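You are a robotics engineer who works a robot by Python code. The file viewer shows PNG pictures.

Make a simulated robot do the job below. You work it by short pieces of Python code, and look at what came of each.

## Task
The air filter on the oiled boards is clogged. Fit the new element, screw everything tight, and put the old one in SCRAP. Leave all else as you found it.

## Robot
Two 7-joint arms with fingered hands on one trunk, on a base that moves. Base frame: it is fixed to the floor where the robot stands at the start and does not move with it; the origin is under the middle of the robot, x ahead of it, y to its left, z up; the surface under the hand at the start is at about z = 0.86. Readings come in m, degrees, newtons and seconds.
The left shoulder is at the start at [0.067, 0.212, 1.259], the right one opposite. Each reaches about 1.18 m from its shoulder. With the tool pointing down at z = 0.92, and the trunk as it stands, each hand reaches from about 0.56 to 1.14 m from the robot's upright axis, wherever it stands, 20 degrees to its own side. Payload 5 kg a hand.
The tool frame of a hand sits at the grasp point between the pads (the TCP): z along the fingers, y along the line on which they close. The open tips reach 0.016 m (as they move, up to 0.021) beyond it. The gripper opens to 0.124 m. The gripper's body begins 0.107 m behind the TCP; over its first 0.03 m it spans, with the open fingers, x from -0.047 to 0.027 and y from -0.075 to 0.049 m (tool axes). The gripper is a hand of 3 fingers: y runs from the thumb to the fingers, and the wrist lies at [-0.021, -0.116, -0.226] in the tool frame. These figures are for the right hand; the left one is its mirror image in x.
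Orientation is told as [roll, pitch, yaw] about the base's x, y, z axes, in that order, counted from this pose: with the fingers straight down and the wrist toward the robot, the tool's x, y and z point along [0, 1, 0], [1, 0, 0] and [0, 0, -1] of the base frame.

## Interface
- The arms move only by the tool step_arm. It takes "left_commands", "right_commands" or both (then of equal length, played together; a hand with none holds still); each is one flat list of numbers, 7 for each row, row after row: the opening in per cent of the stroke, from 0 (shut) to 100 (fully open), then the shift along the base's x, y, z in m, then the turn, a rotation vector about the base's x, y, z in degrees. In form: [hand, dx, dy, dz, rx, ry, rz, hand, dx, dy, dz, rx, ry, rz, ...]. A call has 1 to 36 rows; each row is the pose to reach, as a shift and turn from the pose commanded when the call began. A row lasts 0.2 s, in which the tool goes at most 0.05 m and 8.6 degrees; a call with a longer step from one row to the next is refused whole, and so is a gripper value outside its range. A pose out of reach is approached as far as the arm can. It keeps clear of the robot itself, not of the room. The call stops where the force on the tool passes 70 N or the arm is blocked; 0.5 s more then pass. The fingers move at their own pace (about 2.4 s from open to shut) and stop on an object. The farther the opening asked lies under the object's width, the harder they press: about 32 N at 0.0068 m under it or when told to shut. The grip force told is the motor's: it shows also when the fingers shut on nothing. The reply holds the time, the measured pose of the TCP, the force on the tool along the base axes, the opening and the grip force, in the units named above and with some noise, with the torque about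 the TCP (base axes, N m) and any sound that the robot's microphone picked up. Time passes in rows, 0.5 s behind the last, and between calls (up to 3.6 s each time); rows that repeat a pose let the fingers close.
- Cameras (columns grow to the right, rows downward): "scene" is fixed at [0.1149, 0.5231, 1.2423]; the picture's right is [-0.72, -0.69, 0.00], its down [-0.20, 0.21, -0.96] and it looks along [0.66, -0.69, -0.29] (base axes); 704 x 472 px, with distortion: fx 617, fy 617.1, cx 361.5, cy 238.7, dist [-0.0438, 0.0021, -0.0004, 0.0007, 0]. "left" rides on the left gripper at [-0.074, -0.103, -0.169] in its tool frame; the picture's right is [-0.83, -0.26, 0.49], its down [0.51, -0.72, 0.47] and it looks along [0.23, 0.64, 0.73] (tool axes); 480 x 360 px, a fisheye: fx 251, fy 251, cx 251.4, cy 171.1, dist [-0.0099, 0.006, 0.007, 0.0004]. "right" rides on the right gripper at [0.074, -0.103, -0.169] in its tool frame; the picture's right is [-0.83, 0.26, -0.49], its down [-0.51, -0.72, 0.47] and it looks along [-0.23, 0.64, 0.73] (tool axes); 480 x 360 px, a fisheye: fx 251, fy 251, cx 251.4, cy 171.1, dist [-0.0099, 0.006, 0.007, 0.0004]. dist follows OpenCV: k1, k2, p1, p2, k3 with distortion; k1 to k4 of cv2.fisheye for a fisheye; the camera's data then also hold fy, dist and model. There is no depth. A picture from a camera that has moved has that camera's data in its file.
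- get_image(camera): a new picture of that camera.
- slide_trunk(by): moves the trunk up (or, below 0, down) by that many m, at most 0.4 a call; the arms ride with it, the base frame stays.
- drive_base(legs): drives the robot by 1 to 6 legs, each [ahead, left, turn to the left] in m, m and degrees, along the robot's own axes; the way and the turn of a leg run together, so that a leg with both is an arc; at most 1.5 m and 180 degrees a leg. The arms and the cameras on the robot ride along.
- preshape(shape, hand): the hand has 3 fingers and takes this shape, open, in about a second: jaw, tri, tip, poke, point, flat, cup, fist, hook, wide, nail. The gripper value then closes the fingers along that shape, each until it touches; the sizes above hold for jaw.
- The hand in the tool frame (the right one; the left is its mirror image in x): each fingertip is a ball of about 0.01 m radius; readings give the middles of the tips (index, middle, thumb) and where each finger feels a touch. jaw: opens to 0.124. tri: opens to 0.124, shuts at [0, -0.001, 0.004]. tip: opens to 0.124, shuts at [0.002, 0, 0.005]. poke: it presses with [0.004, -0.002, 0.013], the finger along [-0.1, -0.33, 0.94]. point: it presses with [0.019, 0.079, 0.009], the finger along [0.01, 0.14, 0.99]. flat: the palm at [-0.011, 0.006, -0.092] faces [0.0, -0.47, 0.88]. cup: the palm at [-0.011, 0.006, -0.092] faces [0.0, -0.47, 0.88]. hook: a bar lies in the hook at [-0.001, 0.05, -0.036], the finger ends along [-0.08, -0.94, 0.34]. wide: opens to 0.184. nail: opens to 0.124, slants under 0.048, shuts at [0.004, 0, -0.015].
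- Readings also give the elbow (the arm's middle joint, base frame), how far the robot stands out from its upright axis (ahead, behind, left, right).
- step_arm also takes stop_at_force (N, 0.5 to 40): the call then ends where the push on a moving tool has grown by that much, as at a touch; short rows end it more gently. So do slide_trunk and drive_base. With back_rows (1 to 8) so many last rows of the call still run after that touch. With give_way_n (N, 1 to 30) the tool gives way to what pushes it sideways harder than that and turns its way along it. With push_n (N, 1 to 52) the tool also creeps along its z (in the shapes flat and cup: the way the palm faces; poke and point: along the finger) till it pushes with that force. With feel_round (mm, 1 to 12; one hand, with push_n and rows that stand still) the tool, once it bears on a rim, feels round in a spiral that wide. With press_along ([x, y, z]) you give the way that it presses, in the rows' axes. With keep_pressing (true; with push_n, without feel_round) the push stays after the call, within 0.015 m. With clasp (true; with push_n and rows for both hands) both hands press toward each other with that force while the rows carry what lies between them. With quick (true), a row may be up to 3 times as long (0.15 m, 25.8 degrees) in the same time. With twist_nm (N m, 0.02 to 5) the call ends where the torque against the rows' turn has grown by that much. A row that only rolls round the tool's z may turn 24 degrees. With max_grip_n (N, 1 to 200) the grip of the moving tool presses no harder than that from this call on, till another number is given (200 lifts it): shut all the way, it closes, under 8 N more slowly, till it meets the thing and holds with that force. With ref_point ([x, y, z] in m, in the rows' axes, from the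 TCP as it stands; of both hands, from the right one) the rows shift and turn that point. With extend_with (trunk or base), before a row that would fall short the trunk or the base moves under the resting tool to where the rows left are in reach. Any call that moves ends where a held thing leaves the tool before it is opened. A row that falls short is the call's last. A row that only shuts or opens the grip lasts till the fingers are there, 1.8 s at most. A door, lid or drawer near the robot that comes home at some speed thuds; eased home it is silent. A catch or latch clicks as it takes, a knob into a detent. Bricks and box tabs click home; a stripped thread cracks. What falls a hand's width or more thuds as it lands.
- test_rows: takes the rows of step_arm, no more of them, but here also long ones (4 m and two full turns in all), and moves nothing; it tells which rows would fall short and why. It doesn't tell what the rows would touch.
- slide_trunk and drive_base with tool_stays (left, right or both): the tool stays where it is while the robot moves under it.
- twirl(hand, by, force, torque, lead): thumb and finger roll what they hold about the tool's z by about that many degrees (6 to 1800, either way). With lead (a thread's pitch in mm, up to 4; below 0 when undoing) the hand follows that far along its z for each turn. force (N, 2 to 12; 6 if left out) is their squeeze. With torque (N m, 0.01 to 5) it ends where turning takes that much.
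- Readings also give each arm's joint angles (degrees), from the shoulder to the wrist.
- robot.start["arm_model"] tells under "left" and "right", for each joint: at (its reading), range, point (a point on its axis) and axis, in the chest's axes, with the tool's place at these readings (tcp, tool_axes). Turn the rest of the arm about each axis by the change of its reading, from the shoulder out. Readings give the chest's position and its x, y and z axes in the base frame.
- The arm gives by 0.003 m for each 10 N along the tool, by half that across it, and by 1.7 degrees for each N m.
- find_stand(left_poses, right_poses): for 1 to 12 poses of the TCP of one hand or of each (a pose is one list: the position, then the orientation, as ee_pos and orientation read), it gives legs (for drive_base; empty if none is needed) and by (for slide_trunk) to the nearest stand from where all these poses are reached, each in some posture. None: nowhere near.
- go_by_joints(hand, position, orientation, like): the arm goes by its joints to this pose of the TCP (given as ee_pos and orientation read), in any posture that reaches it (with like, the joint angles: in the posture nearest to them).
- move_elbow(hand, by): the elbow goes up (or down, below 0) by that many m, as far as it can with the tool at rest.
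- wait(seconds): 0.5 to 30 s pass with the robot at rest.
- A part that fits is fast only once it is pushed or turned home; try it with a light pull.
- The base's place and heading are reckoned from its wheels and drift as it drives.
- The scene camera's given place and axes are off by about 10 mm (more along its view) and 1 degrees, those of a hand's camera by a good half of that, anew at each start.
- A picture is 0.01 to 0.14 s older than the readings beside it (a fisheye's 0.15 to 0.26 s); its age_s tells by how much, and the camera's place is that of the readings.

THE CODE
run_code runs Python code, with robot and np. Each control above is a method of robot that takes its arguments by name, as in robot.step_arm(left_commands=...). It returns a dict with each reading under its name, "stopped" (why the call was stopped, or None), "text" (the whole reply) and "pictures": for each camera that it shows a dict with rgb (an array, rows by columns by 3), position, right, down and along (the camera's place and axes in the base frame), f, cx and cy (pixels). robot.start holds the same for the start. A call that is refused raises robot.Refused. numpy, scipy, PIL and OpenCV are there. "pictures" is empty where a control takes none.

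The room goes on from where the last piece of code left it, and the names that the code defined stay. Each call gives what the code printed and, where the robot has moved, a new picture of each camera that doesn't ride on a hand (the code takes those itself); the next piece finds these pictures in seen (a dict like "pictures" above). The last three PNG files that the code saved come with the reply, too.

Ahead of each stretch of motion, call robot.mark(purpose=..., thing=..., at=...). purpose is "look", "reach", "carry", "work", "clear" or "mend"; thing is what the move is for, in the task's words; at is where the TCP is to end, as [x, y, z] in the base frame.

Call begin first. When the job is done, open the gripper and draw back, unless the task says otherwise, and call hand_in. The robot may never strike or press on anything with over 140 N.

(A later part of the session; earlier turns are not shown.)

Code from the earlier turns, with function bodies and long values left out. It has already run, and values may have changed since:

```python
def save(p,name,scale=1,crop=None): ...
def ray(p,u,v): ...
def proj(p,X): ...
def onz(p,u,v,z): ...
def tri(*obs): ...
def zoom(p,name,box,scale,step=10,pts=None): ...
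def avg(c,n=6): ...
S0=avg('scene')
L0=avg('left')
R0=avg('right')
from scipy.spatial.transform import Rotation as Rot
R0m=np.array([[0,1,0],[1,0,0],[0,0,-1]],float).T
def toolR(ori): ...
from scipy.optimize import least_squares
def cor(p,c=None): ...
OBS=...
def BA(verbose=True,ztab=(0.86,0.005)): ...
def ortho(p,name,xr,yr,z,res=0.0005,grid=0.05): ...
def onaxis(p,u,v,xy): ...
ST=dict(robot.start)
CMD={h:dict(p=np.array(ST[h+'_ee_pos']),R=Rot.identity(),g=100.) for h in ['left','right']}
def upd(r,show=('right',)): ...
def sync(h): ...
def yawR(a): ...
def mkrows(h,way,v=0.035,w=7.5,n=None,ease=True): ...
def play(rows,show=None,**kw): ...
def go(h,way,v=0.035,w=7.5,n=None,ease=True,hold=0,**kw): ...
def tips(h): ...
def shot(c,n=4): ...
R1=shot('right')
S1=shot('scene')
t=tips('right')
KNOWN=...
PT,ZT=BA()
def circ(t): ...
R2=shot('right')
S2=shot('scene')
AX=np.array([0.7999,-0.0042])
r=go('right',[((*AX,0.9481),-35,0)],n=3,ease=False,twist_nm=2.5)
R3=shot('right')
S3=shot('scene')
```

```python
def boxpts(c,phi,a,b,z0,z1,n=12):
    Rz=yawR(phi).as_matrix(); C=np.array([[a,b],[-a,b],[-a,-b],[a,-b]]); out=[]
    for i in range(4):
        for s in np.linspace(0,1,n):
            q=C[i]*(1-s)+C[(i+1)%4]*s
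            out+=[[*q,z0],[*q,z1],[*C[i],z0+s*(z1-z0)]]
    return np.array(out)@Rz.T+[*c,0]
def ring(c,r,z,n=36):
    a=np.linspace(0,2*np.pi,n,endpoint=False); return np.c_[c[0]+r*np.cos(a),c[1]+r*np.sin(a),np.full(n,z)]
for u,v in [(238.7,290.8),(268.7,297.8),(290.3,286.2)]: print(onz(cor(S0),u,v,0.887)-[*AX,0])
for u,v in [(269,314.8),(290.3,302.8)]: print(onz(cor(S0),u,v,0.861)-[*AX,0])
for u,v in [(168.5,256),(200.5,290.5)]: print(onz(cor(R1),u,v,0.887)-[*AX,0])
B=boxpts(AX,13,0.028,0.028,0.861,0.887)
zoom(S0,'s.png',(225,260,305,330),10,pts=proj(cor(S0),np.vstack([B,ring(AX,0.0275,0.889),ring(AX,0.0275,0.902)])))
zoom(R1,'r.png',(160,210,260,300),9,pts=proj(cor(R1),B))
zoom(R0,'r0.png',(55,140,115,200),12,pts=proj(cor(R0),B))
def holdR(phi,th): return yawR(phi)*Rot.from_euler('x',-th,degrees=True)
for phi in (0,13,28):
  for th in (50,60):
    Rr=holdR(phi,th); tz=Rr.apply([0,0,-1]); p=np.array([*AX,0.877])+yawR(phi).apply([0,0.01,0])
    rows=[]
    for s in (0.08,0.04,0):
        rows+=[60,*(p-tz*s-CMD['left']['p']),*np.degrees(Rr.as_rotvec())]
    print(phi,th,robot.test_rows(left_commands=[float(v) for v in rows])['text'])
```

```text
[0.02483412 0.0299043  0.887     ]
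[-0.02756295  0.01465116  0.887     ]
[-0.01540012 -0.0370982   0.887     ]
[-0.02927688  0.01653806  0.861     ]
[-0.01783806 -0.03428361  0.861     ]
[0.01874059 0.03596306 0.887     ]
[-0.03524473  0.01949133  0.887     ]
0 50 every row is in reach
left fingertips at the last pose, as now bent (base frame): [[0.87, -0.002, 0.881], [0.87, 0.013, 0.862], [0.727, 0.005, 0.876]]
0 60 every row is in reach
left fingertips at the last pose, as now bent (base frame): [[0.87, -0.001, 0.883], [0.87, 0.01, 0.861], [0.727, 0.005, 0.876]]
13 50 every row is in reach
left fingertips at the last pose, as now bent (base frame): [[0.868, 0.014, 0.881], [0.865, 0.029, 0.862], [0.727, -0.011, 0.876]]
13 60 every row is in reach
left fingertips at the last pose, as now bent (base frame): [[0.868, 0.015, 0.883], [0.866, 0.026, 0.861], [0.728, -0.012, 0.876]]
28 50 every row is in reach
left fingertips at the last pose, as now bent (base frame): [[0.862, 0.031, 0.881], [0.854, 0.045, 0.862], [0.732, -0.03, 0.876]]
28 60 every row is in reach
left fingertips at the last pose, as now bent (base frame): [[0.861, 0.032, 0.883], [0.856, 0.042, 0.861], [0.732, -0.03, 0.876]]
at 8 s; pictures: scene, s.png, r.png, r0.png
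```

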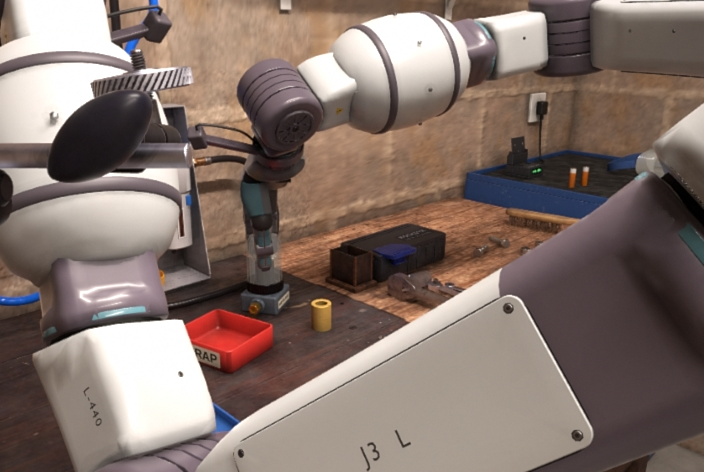

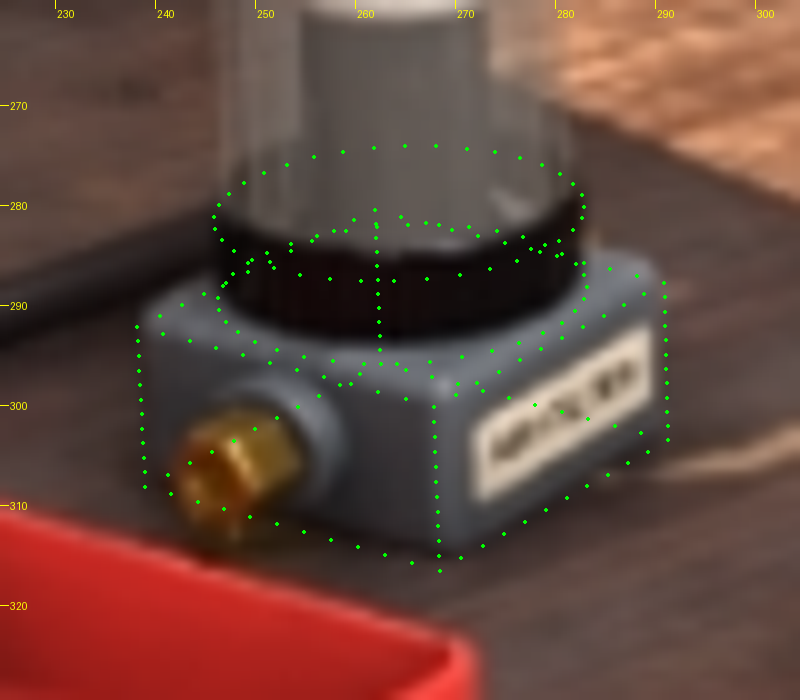

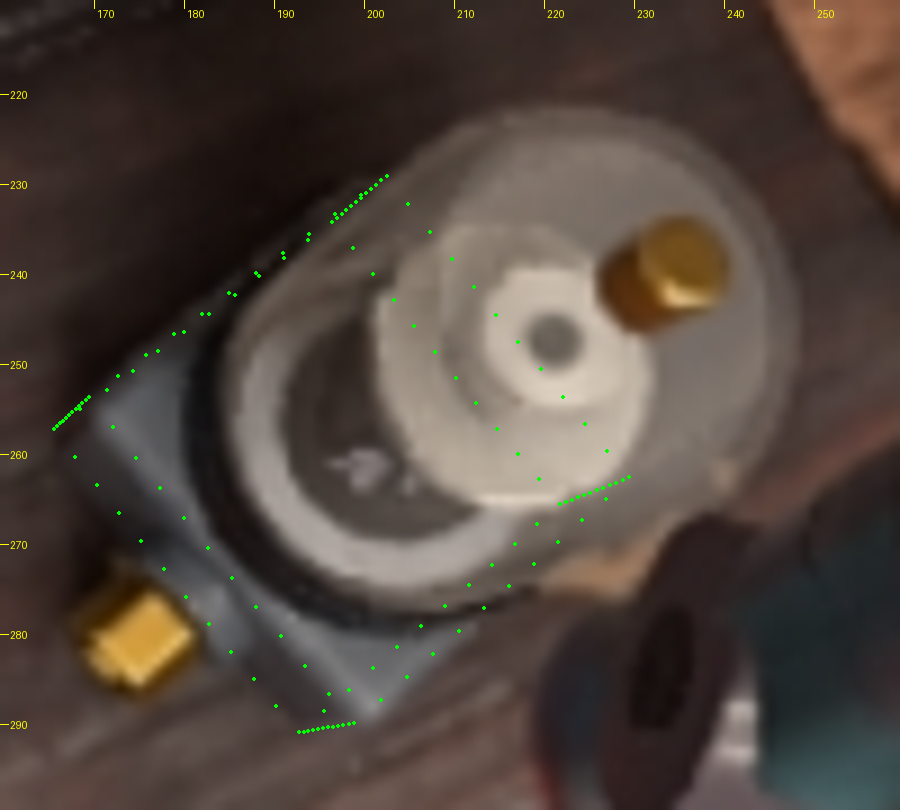

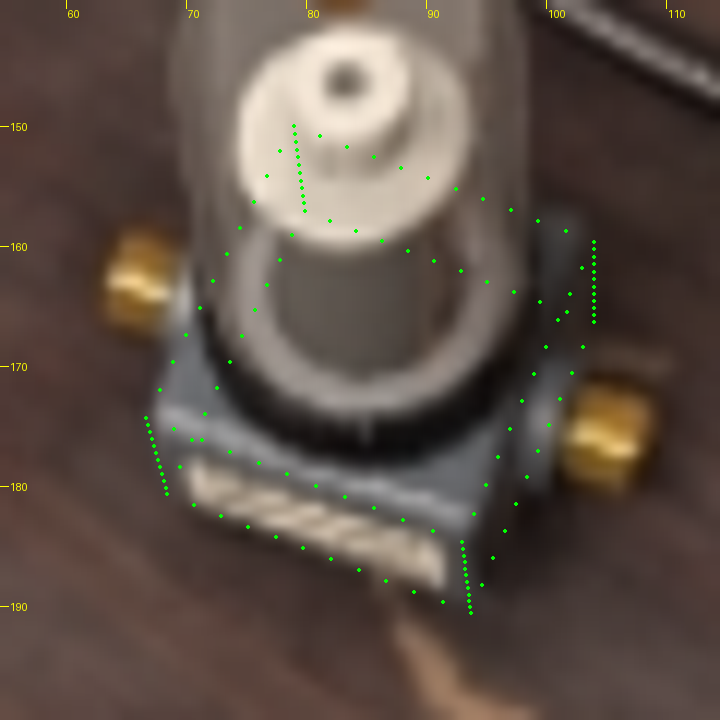

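```python
for u,v in [(426,290),(410,325),(396,355)]: print(onz(cor(R1),u,v,0.861))
print('blue tray',onz(cor(L0),410,335,0.875),onz(cor(L0),350,358,0.875),onz(cor(L0),419,358,0.875))
AM=robot.start['arm_model']
def fk(h,q):
    m=AM[h]; T=np.eye(4); pts=[]
    for i in range(7):
        a=np.array(m['axis'][i]); a/=np.linalg.norm(a); p=np.array(m['point'][i])
        pts.append(T[:3,:3]@p+T[:3,3])
        Rm=Rot.from_rotvec(a*np.radians(q[i]-m['at'][i])).as_matrix(); Ti=np.eye(4); Ti[:3,:3]=Rm; Ti[:3,3]=p-Rm@p; T=T@Ti
    C=np.array(ST['chest axes']).T; c=np.array(ST['chest position'])
    return C@(T[:3,:3]@m['tcp']+T[:3,3])+c, C@T[:3,:3]@np.array(m['tool_axes']).T, np.array(pts)@C.T+c
def iktrack(h,q,p1,R1_,n=30):
    q=np.array(q,float); p0,Ra,_=fk(h,q); dr=Rot.from_matrix(R1_@Ra.T).as_rotvec()
    for s in np.linspace(0,1,n+1)[1:]:
        pt=p0+(p1-p0)*s; Rt=Rot.from_rotvec(dr*s).as_matrix()@Ra
        for it in range(3):
            p,Rr,_=fk(h,q); e=np.r_[pt-p,Rot.from_matrix(Rt@Rr.T).as_rotvec()]; J=np.zeros((6,7))
            for j in range(7):
                q2=q.copy(); q2[j]+=0.1; p2,R2_,_=fk(h,q2); J[:,j]=np.r_[p2-p,Rot.from_matrix(R2_@Rr.T).as_rotvec()]/0.1
            q+=np.linalg.pinv(J)@e
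    return q
print(fk('left',ST['left_joint angles']))
Rr=holdR(10,52); pH=np.array([*AX,0.877])+yawR(10).apply([0,0.01,0])
q=iktrack('left',ST['left_joint angles'],pH,Rr.as_matrix()@R0m); print(q.round(0),fk('left',q)[2].round(3))
save(S3,'s.png',2)
```

```text
[ 0.38341674 -0.54194739  0.861     ]
[ 0.38693147 -0.38283402  0.861     ]
[ 0.38155979 -0.28172096  0.861     ]
blue tray [0.61726173 0.21642785 0.875     ] [0.62162439 0.29891398 0.875     ] [0.58250822 0.21696423 0.875     ]
(array([0.78010863, 0.29109551, 1.07055699]), array([[ 1.54717920e-04,  1.00002935e+00, -1.04612562e-03],
       [ 9.99999990e-01, -1.87906082e-04,  1.70153903e-04],
       [ 1.22814724e-04, -1.04615760e-03, -1.00002935e+00]]), array([[0.06796   , 0.1263    , 1.261106  ],
       [0.06796   , 0.2101    , 1.261106  ],
       [0.1578997 , 0.25922353, 1.16069382],
       [0.39511532, 0.37158448, 0.94948006],
       [0.50133328, 0.36015948, 1.04868462],
       [0.66451271, 0.31239048, 1.29627288],
       [0.69756964, 0.31238842, 1.25229569]]))
[ 43. -10.   4. 101.  27. -71.  25.] [[0.068 0.126 1.261]
 [0.068 0.21  1.261]
 [0.111 0.186 1.126]
 [0.247 0.132 0.823]
 [0.388 0.142 0.858]
 [0.651 0.174 0.999]
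 [0.69  0.145 0.972]]
at 8 s; pictures: s.png
```

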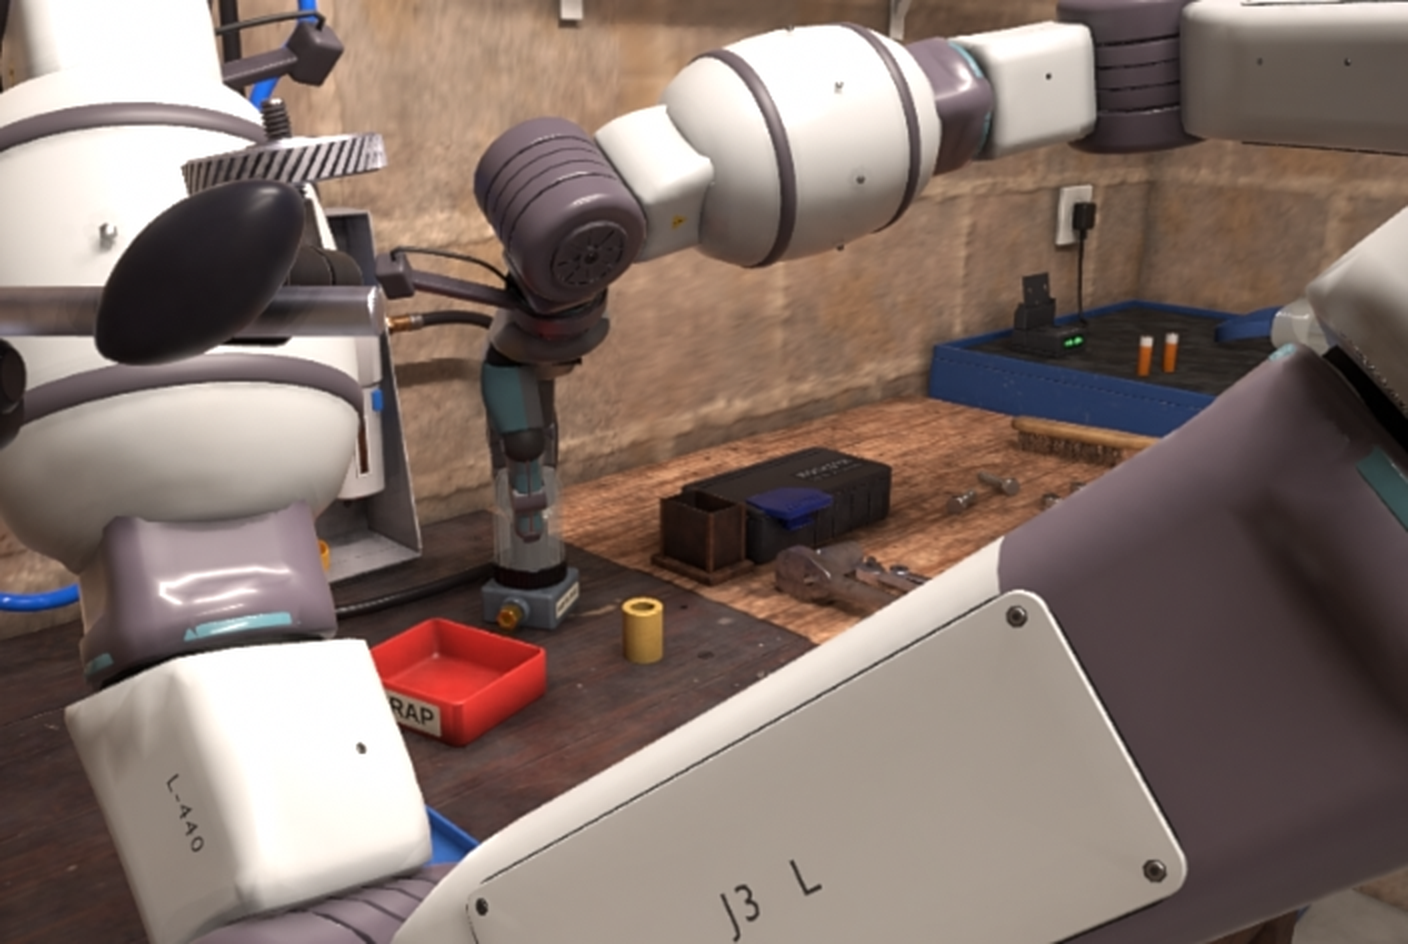

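```python
robot.mark(purpose='reach',thing='air filter body (to hold it)',at=[float(v) for v in pH])
r=upd(robot.slide_trunk(by=0.10,tool_stays='both'),('left','right'))
r=upd(robot.preshape(shape='tip',hand='left'),('left','right'))
print(r['text'])
q=iktrack('left',ST['left_joint angles'],pH,Rr.as_matrix()@R0m); print(q.round(0),fk('left',q)[2].round(3))
```

```text
t 10.6 left [0.7792, 0.2915, 1.0683] [0.0, 0.1, 0.0] F [0.4, 0.3, -0.7] T [-0.03, -0.02, -0.02] w 0.1237 g 0.0
t 10.6 right [0.8, -0.0039, 0.9469] [0.1, 0.0, -35.2] F [1.0, 0.9, 4.6] T [-0.06, -0.08, -0.02] w 0.0403 g 25.0
t 11.5 left [0.7791, 0.2915, 1.0692] [0.0, 0.0, 0.0] F [0.0, 0.3, -0.1] T [-0.01, -0.01, 0.02] w 0.1191 g 0.1
t 11.5 right [0.8, -0.0041, 0.947] [0.1, 0.0, -35.2] F [0.9, -1.0, 4.0] T [-0.06, 0.01, -0.14] w 0.0401 g 24.9
clock: 11.5
left_ee_pos: [0.7791, 0.2915, 1.0692]
left_orientation: [0.0, 0.0, 0.0]
left_ft_force: [0.0, 0.3, -0.1]
left_torque: [-0.01, -0.01, 0.02]
left_gripper_width: 0.1191
left_grasp_force: 0.1
left_shape: tip
left_fingertips: [[-0.0003, 0.067, 0.0039], [0.0133, -0.0037, -0.0552], [-0.0008, -0.0717, 0.0011]]
left_joint angles: [47.0, 19.0, -5.8, 98.0, 18.9, -95.4, 8.1]
left_elbow: [0.3148, 0.363, 1.0236]
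right_ee_pos: [0.8, -0.0041, 0.947]
right_orientation: [0.1, 0.0, -35.2]
right_ft_force: [0.9, -1.0, 4.0]
right_torque: [-0.06, 0.01, -0.14]
right_gripper_width: 0.0401
right_grasp_force: 24.9
right_shape: tri
right_fingertips: [[0.0134, 0.03, 0.0054], [-0.0122, 0.0302, 0.0044], [0.0004, -0.0317, 0.003]]
right_touch: [[0.0096, 0.0238, 0.0045], [-0.0106, 0.0245, 0.005], [-0.0011, -0.0259, 0.0032]]
right_joint angles: [97.8, 16.2, -110.5, 80.8, -126.2, 78.8, -69.2]
right_elbow: [0.485, -0.3132, 1.3327]
trunk travel left (down, up): [-0.552, 0.012]
robot x, y, heading: [0.0006, 0.0031, -0.0]
stands out: [0.865, 0.26, 0.44, 0.403]
chest position: [-0.0028, 0.0003, 1.3696]
chest axes: [[0.9838, 0.0, -0.179], [0.0, 1.0, 0.0], [0.179, 0.0, 0.9838]]
[ 30.  -7.   4.  84.  33. -57.  18.] [[0.017 0.128 1.366]
 [0.017 0.212 1.366]
 [0.066 0.194 1.232]
 [0.213 0.156 0.932]
 [0.359 0.158 0.93 ]
 [0.651 0.174 0.999]
 [0.69  0.145 0.972]]
at 11 s; pictures: scene
```

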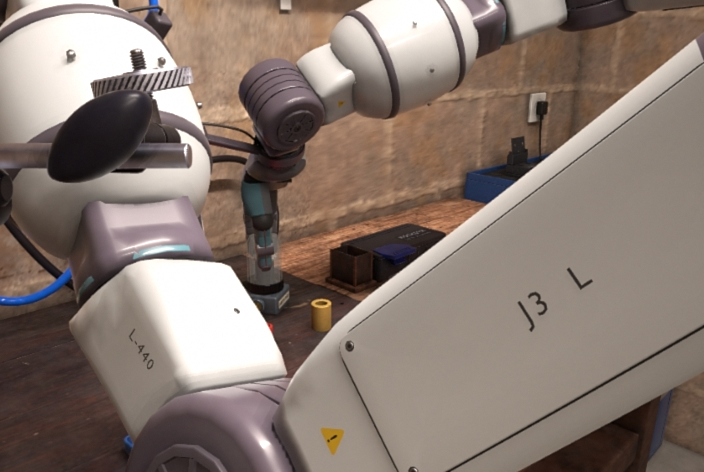

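```python
sync('left'); CMD['left']['R']=Rot.identity()
CMD['right']['p']=np.array([*AX,0.9465]); CMD['right']['R']=yawR(-35.2)
PHI=12
Rr=holdR(PHI,52); tz=Rr.apply([0,0,-1]); pH=np.array([*AX,0.8765])+yawR(PHI).apply([0,0.009,0])
xl=mkrows('left',[(pH-tz*0.16+[0,0.02,0.01],holdR(PHI*0.7,34),85),(pH-tz*0.075,Rr,72)])
xr=mkrows('right',[((*AX,0.9475),-52,0)],n=5)
r=play({'left':xl,'right':xr})
print(r['left_elbow'],r['left_joint angles'],fk('left',ST['left_joint angles'])[2].round(3),r['left_fingertips'])
L4=shot('left');R4=shot('right')
AXn=circ(tips('right'))[0];print(AXn)
B=boxpts(AXn,PHI,0.028,0.028,0.861,0.890)
zoom(L4,'l.png',(120,100,360,340),4,step=20,pts=proj(cor(L4),np.vstack([B,tips('left')])))
zoom(R4,'r.png',(0,100,360,360),3,step=20,pts=proj(cor(R4),np.vstack([B,tips('left')])))
```

```text
t 13.8 left [0.7853, 0.0619, 0.9232] [-52.2, 0.1, 12.1] F [0.2, 0.4, 0.0] T [0.01, 0.01, -0.01] w 0.0899 g 0.0
t 13.8 right [0.7999, -0.0038, 0.9476] [0.1, 0.0, -51.5] F [0.6, -0.4, -4.9] T [0.0, 0.0, 0.03] w 0.04 g 25.2
[0.2104, 0.3008, 0.9375] [29.7, 11.6, -11.0, 90.7, 40.5, -52.4, 37.4] [[0.015 0.127 1.368]
 [0.015 0.211 1.368]
 [0.063 0.24  1.236]
 [0.209 0.301 0.939]
 [0.353 0.281 0.95 ]
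 [0.633 0.224 1.044]
 [0.673 0.197 1.017]] [[0.0001, 0.0541, 0.0047], [0.0127, -0.0048, -0.0573], [-0.0001, -0.0558, 0.0042]]
[ 0.7996 -0.0044]
at 14 s; pictures: scene, l.png, r.png
```

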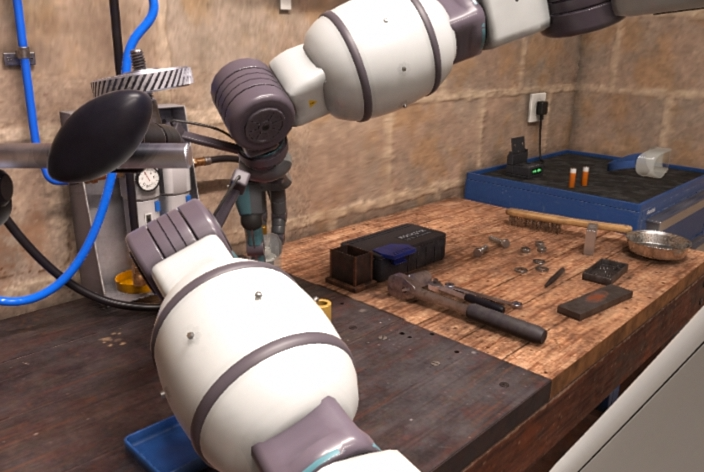

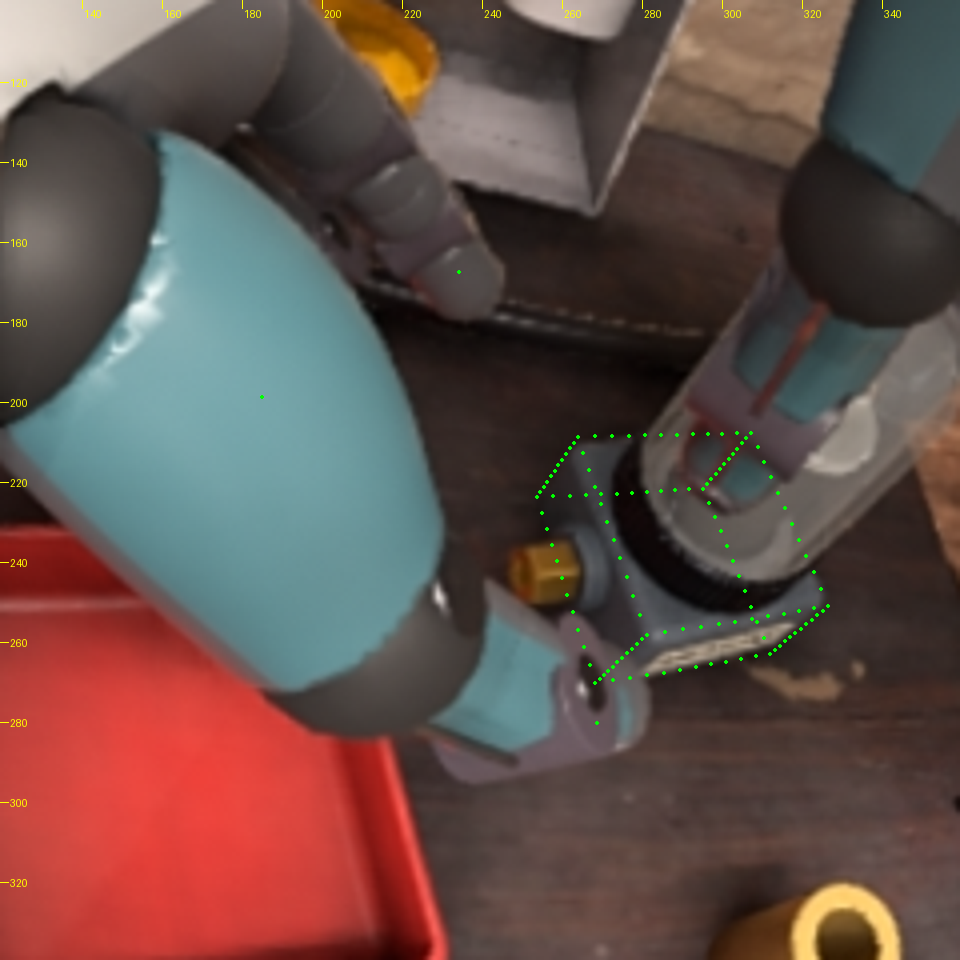

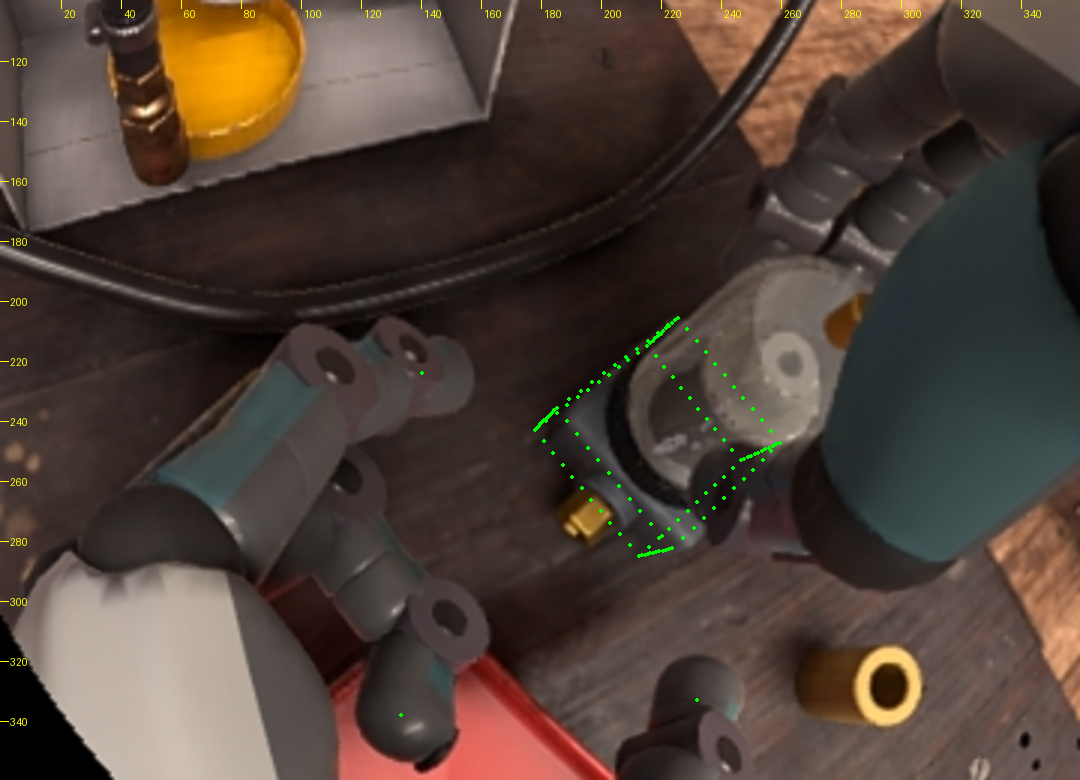

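```python
J=fk('left',ST['left_joint angles'])[2]
for s in np.linspace(0,1,6):
    X=J[4]+(J[5]-J[4])*s; q=cor(S0); print(round(s,1),X.round(3),proj(q,X).round(0),'px/m',round(617/((X-q['position'])@q['along'])))
def ikelb(h,q0,p1,R1_,ez):
    def f(q):
        p,Rr_,J=fk(h,q); return np.r_[(p-p1)*100,Rot.from_matrix(R1_@Rr_.T).as_rotvec()*30,(J[3][2]-ez)*20]
    return least_squares(f,np.array(q0,float)).x
for ez in (0.92,0.95,0.98,1.01):
    q=ikelb('left',ST['left_joint angles'],pH,Rr.as_matrix()@R0m,ez); J=fk('left',q)[2]
    print(ez,q.round(0),J[3].round(3),J[4].round(3),(J[4]+(J[5]-J[4])*0.5).round(3),J[5].round(3))
print('blue',[onz(cor(S0),u,v,0.873).round(3) for u,v in [(124,440),(175,417),(212,402),(240,421),(160,472)]])
```

```text
0.0 [0.353 0.281 0.95 ] [[340. 493.]] px/m 1468
0.2 [0.409 0.27  0.969] [[298. 429.]] px/m 1345
0.4 [0.465 0.258 0.987] [[263. 375.]] px/m 1241
0.6 [0.521 0.247 1.006] [[232. 328.]] px/m 1151
0.8 [0.577 0.236 1.025] [[206. 287.]] px/m 1074
1.0 [0.633 0.224 1.044] [[183. 251.]] px/m 1007
0.92 [ 29.  -1.  -4.  84.  34. -52.  26.] [0.208 0.198 0.929] [0.354 0.187 0.928] [0.499 0.177 0.963] [0.645 0.167 0.999]
0.95 [ 33.  14. -22.  84.  39. -42.  45.] [0.228 0.31  0.95 ] [0.369 0.271 0.943] [0.507 0.219 0.971] [0.645 0.167 0.999]
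0.98 [ 37.  21. -34.  84.  39. -36.  56.] [0.25  0.367 0.98 ] [0.385 0.313 0.965] [0.515 0.24  0.982] [0.645 0.167 0.999]
1.01 [ 42.  27. -44.  84.  39. -32.  66.] [0.27  0.403 1.01 ] [0.4   0.34  0.988] [0.522 0.254 0.993] [0.645 0.167 0.999]
blue [array([0.621, 0.312, 0.873]), array([0.62 , 0.256, 0.873]), array([0.617, 0.213, 0.873]), array([0.567, 0.213, 0.873]), array([0.553, 0.312, 0.873])]
at 14 s; pictures: none, as the robot has not moved
```

```python
r=upd(robot.move_elbow(hand='left',by=0.07),('left',)); print(r['left_elbow'])
pH=np.array([0.7998,-0.0043,0.8765])+yawR(PHI).apply([0,0.009,0])
xl=mkrows('left',[(pH,Rr,62)],v=0.015)
xr=mkrows('right',[((*AX,0.9468),-52,0)],n=len(xl))
r=play({'left':xl,'right':xr})
print(r['left_elbow'],fk('left',ST['left_joint angles'])[2].round(3),tips('left'))
L5=shot('left');R5=shot('right')
B=boxpts(AXn,PHI,0.028,0.028,0.861,0.890)
zoom(L5,'l.png',(120,100,360,340),4,step=20,pts=proj(cor(L5),np.vstack([B,tips('left')])))
zoom(R5,'r.png',(100,160,340,360),4,step=20,pts=proj(cor(R5),np.vstack([B,tips('left')])))
```

```text
t 15.2 left [0.7862, 0.0623, 0.9224] [-52.2, 0.1, 12.2] F [-0.2, 0.0, 0.4] T [-0.01, -0.02, -0.03] w 0.0888 g 0.1
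[0.2436, 0.4321, 1.0093]
t 17.5 left [0.7977, 0.007, 0.8789] [-52.0, 0.1, 12.2] F [-0.5, 3.2, 4.8] T [0.14, 0.02, 0.03] w 0.0771 g 0.2
t 17.5 right [0.7994, -0.003, 0.9477] [0.0, -0.1, -51.7] F [-0.1, -1.6, -1.2] T [-0.09, -0.02, -0.04] w 0.0405 g 25.3
[0.2533, 0.3809, 0.9894] [[0.015 0.128 1.368]
 [0.015 0.212 1.368]
 [0.078 0.268 1.253]
 [0.256 0.379 0.989]
 [0.39  0.323 0.972]
 [0.646 0.169 1.   ]
 [0.685 0.142 0.973]] [[ 0.84536053  0.01367659  0.87604575]
 [ 0.78140875  0.05842691  0.90437309]
 [ 0.75050911 -0.00709306  0.87703033]]
at 17 s; pictures: scene, l.png, r.png
```

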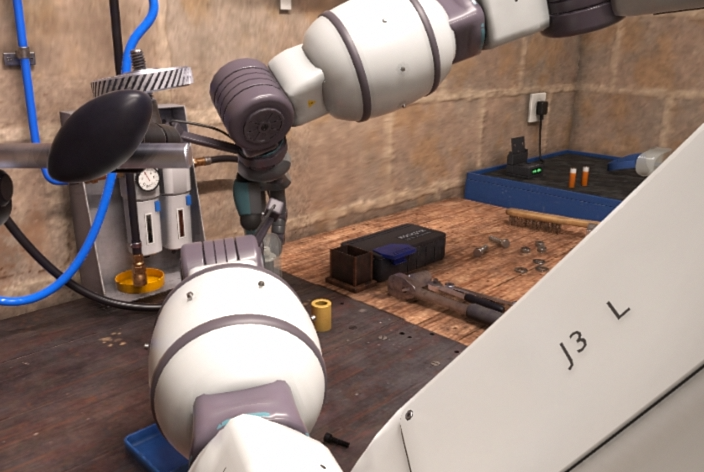

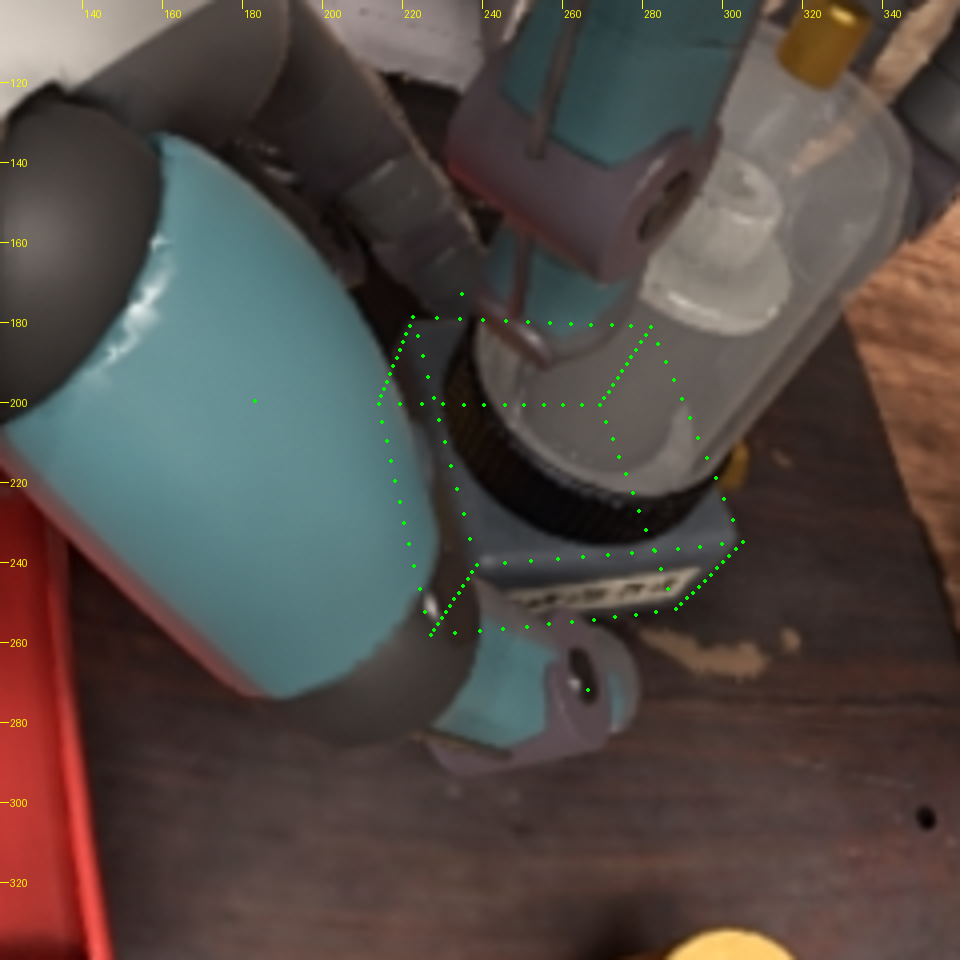

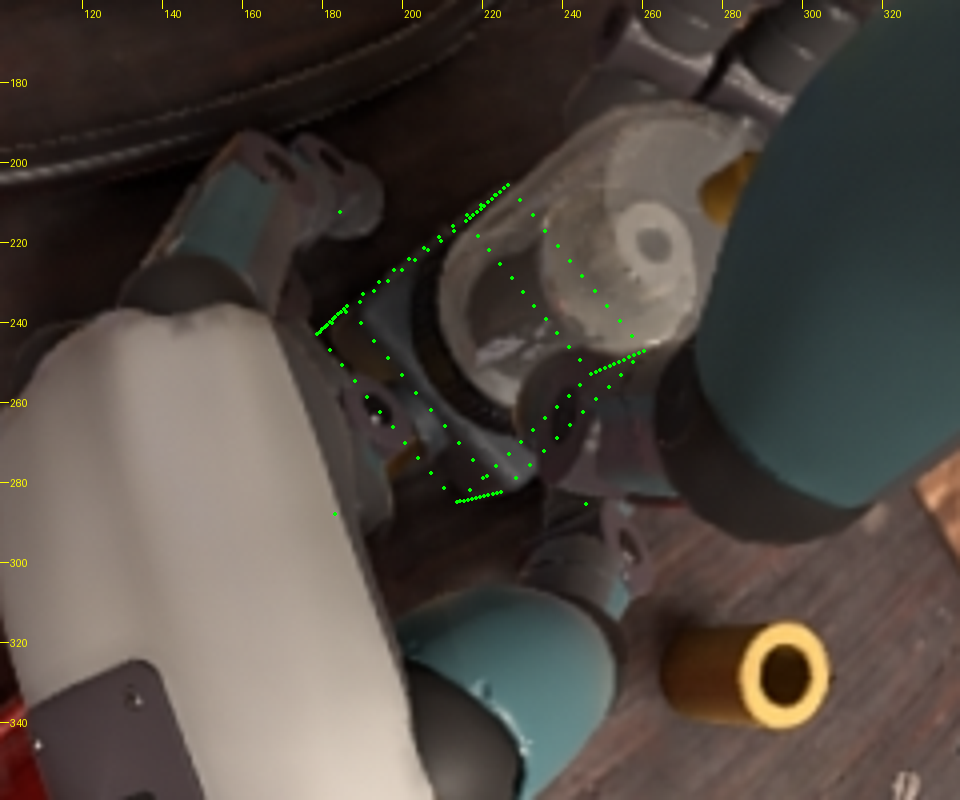

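```python
print(r['text'].split('right_ee_pos')[0])
pH2=pH-tz*0.0035+[0,0,0.0005]
robot.mark(purpose='work',thing='air filter body (hold it still)',at=[float(v) for v in pH2])
r=go('left',[(pH2,Rr,0)],n=1,hold=4,max_grip_n=40,show=('left','right'))
print(r['text'])
L6=shot('left');R6=shot('right')
zoom(L6,'l.png',(120,100,360,340),4,step=20)
zoom(R6,'r.png',(100,160,340,360),4,step=20)
```

```text
clock: 17.5
left_ee_pos: [0.7977, 0.007, 0.8789]
left_orientation: [-52.0, 0.1, 12.2]
left_ft_force: [-0.5, 3.2, 4.8]
left_torque: [0.14, 0.02, 0.03]
left_gripper_width: 0.0771
left_grasp_force: 0.2
left_shape: tip
left_fingertips: [[0.0, 0.048, 0.0045], [0.013, -0.0051, -0.058], [-0.0008, -0.0491, 0.0042]]
left_touch: [-, [0.0188, 0.0004, -0.0304], -]
left_joint angles: [38.5, 23.1, -37.3, 84.0, 39.3, -34.8, 59.5]
left_elbow: [0.2533, 0.3809, 0.9894]

t 19.0 left [0.7982, 0.0083, 0.8798] [-52.0, 0.0, 12.2] F [-0.7, 0.0, -0.3] T [-0.01, -0.03, 0.01] w 0.0532 g 32.2
t 19.0 right [0.7999, -0.0028, 0.9479] [0.2, 0.0, -51.5] F [-0.7, 1.1, -2.3] T [0.0, -0.01, -0.01] w 0.0405 g 25.3
clock: 19.0
left_ee_pos: [0.7982, 0.0083, 0.8798]
left_orientation: [-52.0, 0.0, 12.2]
left_ft_force: [-0.7, 0.0, -0.3]
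left_mean force: [-0.01, 0.15, 0.65]
left_torque: [-0.01, -0.03, 0.01]
left_gripper_width: 0.0532
left_grasp_force: 32.2
left_shape: tip
left_fingertips: [[-0.0004, 0.0342, 0.0049], [0.0123, -0.0043, -0.0578], [0.0003, -0.0407, 0.0028]]
left_touch: [[-0.0012, 0.0274, 0.0052], [0.0192, -0.0002, -0.0287], [0.0003, -0.0316, 0.0031]]
left_joint angles: [38.4, 23.3, -37.3, 84.2, 39.5, -34.8, 59.4]
left_elbow: [0.2542, 0.382, 0.9925]
right_ee_pos: [0.7999, -0.0028, 0.9479]
right_orientation: [0.2, 0.0, -51.5]
right_ft_force: [-0.7, 1.1, -2.3]
right_mean force: [0.12, -0.35, -2.47]
right_torque: [0.0, -0.01, -0.01]
right_gripper_width: 0.0405
right_grasp_force: 25.3
right_shape: tri
right_fingertips: [[0.0122, 0.0295, 0.0051], [-0.0129, 0.0307, 0.005], [0.0, -0.0313, 0.0027]]
right_touch: [[0.0101, 0.0228, 0.0047], [-0.0113, 0.0233, 0.0053], [-0.0013, -0.0249, 0.0033]]
right_joint angles: [95.6, 12.0, -108.7, 74.1, -121.9, 87.6, -59.2]
right_elbow: [0.4873, -0.2781, 1.3229]
left joints allow a turn about the tool's z of: [20.0, -60.0]
trunk travel left (down, up): [-0.552, 0.012]
robot x, y, heading: [0.0006, 0.0031, -0.0]
stands out: [0.86, 0.26, 0.476, 0.369]
chest position: [-0.0045, -0.0004, 1.3716]
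chest axes: [[0.9858, 0.0, -0.1679], [0.0, 1.0, 0.0], [0.1679, 0.0, 0.9858]]
at 19 s; pictures: scene, l.png, r.png
```

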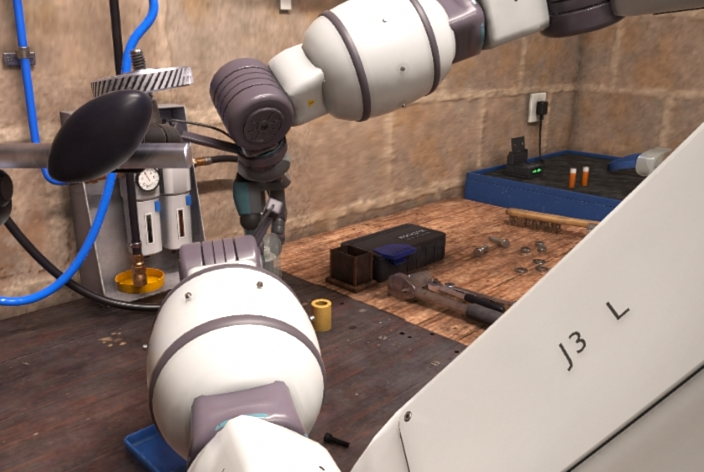

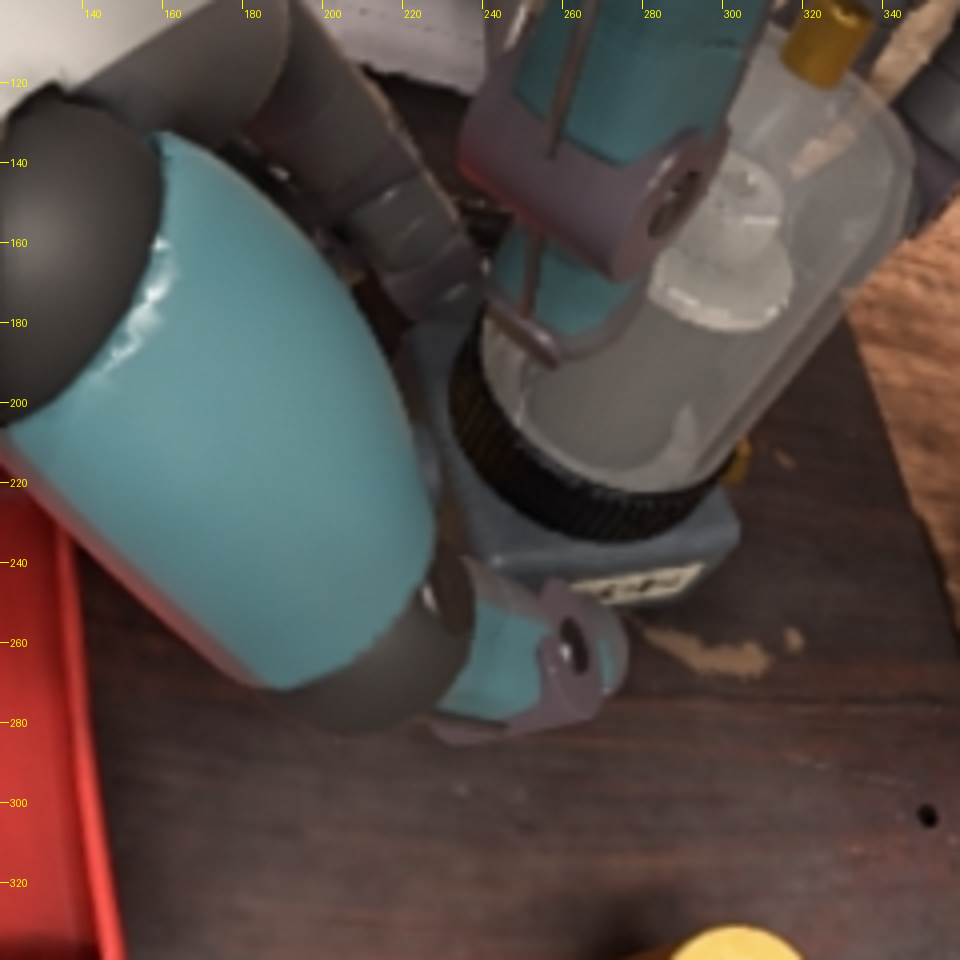

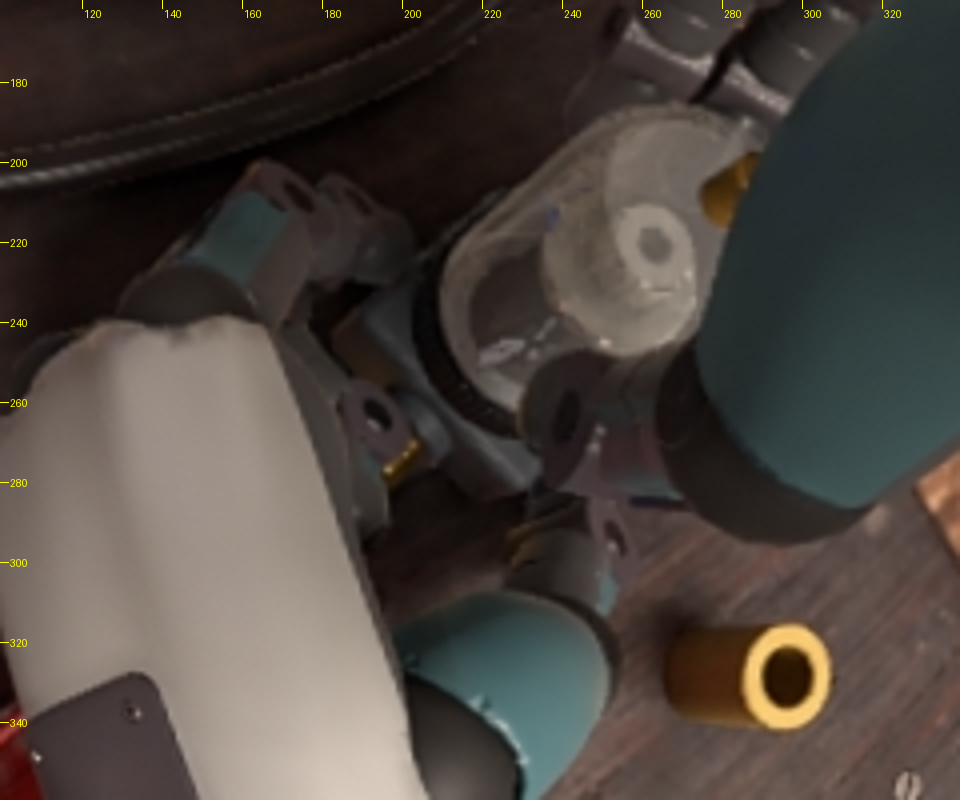

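```python
print(robot.test_rows(right_commands=[float(v) for a in range(8,105,8) for v in (0,0,0,0,0,0,a)])['text'])
robot.mark(purpose='work',thing='air filter bowl (unscrew)',at=[*AX,0.948])
def turn(da,dz=0,n=None,g=0,show=('left','right'),**kw):
    c=CMD['right']; a=c['R'].as_euler('xyz',degrees=True)[2]+da
    return go('right',[(c['p']+[0,0,dz],a,g)],n=n or int(np.ceil(abs(da)/7.5)),ease=False,w=kw.pop('w',7.5),show=show,**kw)
r=turn(6,n=2,twist_nm=1.8); print(r['left_fingertips'],r['right_fingertips'])
r=turn(6,n=2,twist_nm=1.5); print(r['left_fingertips'],r['right_fingertips'])
L7=shot('left'); zoom(L7,'l.png',(120,100,360,340),4,step=20)
```

```text
right hand would fall short: row 13 (row 13: joint 7 at its end (1 is at the shoulder); short by 0.0 m and 5.0 degrees; another posture of the arm reaches the last pose; with extend_with the robot looks for a place from which the rows are in reach)
right fingertips at the last pose, as now bent (base frame): [[0.808, 0.027, 0.943], [0.829, 0.013, 0.943], [0.78, -0.029, 0.945]]
t 19.9 left [0.7981, 0.0083, 0.8795] [-52.2, 0.1, 12.5] F [-0.2, 0.1, 0.2] T [0.0, 0.02, 0.25] w 0.0478 g 32.0
t 19.9 right [0.7982, -0.004, 0.9475] [-0.2, 0.0, -46.1] F [0.5, -1.0, 0.2] T [0.05, 0.04, -0.25] w 0.0405 g 24.9
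[[0.0002, 0.0327, 0.0048], [0.0118, -0.0038, -0.0681], [0.0004, -0.0386, 0.0036]] [[0.0122, 0.0295, 0.0051], [-0.0133, 0.0301, 0.0051], [0.0028, -0.0328, 0.0039]]
t 20.7 left [0.7982, 0.0084, 0.8793] [-52.0, -0.1, 12.6] F [-1.0, 0.9, 0.2] T [0.02, -0.08, 0.33] w 0.0477 g 31.9
t 20.7 right [0.7978, -0.0037, 0.9475] [0.0, 0.0, -40.3] F [1.9, -0.8, -0.7] T [-0.01, 0.01, -0.34] w 0.0407 g 24.8
[[0.0002, 0.0327, 0.0048], [0.0121, -0.0017, -0.0711], [-0.0007, -0.0387, 0.0036]] [[0.0122, 0.0295, 0.0051], [-0.0133, 0.0301, 0.0051], [0.0023, -0.0319, 0.003]]
at 21 s; pictures: scene, l.png
```

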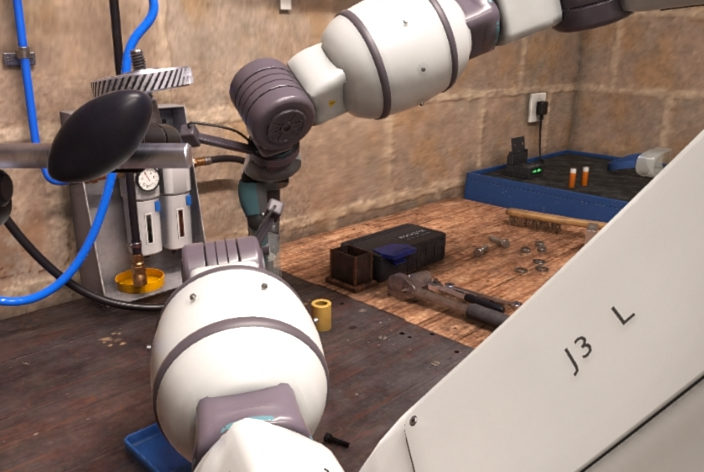

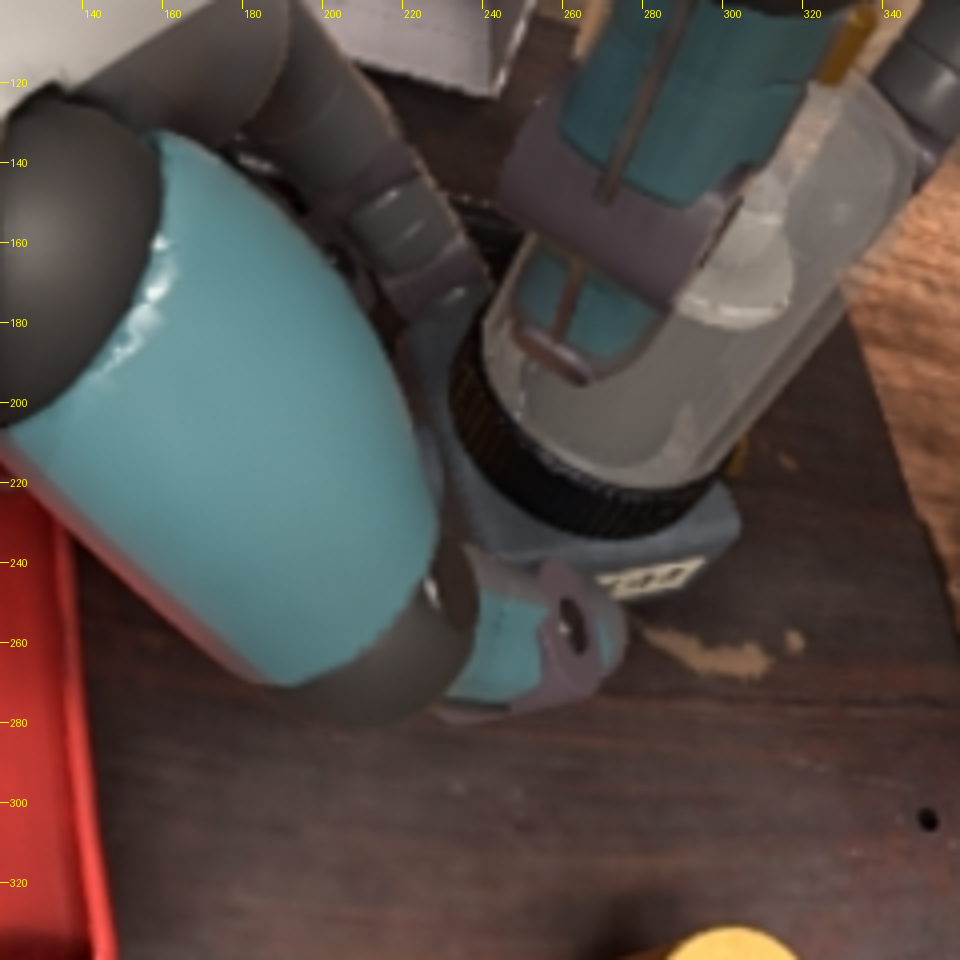

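```python
r=turn(10,n=3,twist_nm=1.2); print(r['left_fingertips'],r['left_touch'],r['right_fingertips'])
L8=shot('left'); zoom(L8,'l.png',(120,100,360,340),4,step=20)
R8=shot('right'); zoom(R8,'r.png',(100,160,340,360),4,step=20)
```

```text
t 21.7 left [0.7982, 0.008, 0.8793] [-52.2, 0.1, 12.6] F [-1.0, -1.0, 0.5] T [0.0, -0.08, 0.17] w 0.0478 g 31.4
t 21.7 right [0.798, -0.0035, 0.9474] [-0.4, -0.1, -30.3] F [1.7, -0.1, -0.3] T [-0.04, -0.01, -0.2] w 0.041 g 24.7
[[0.0002, 0.0327, 0.0048], [0.0121, -0.0017, -0.0711], [-0.0007, -0.0387, 0.0036]] [[-0.0008, 0.0269, 0.0046], None, [-0.0007, -0.0303, 0.0032]] [[0.0122, 0.0295, 0.0051], [-0.0137, 0.0306, 0.0048], [0.0004, -0.032, 0.0024]]
at 22 s; pictures: scene, l.png, r.png
```

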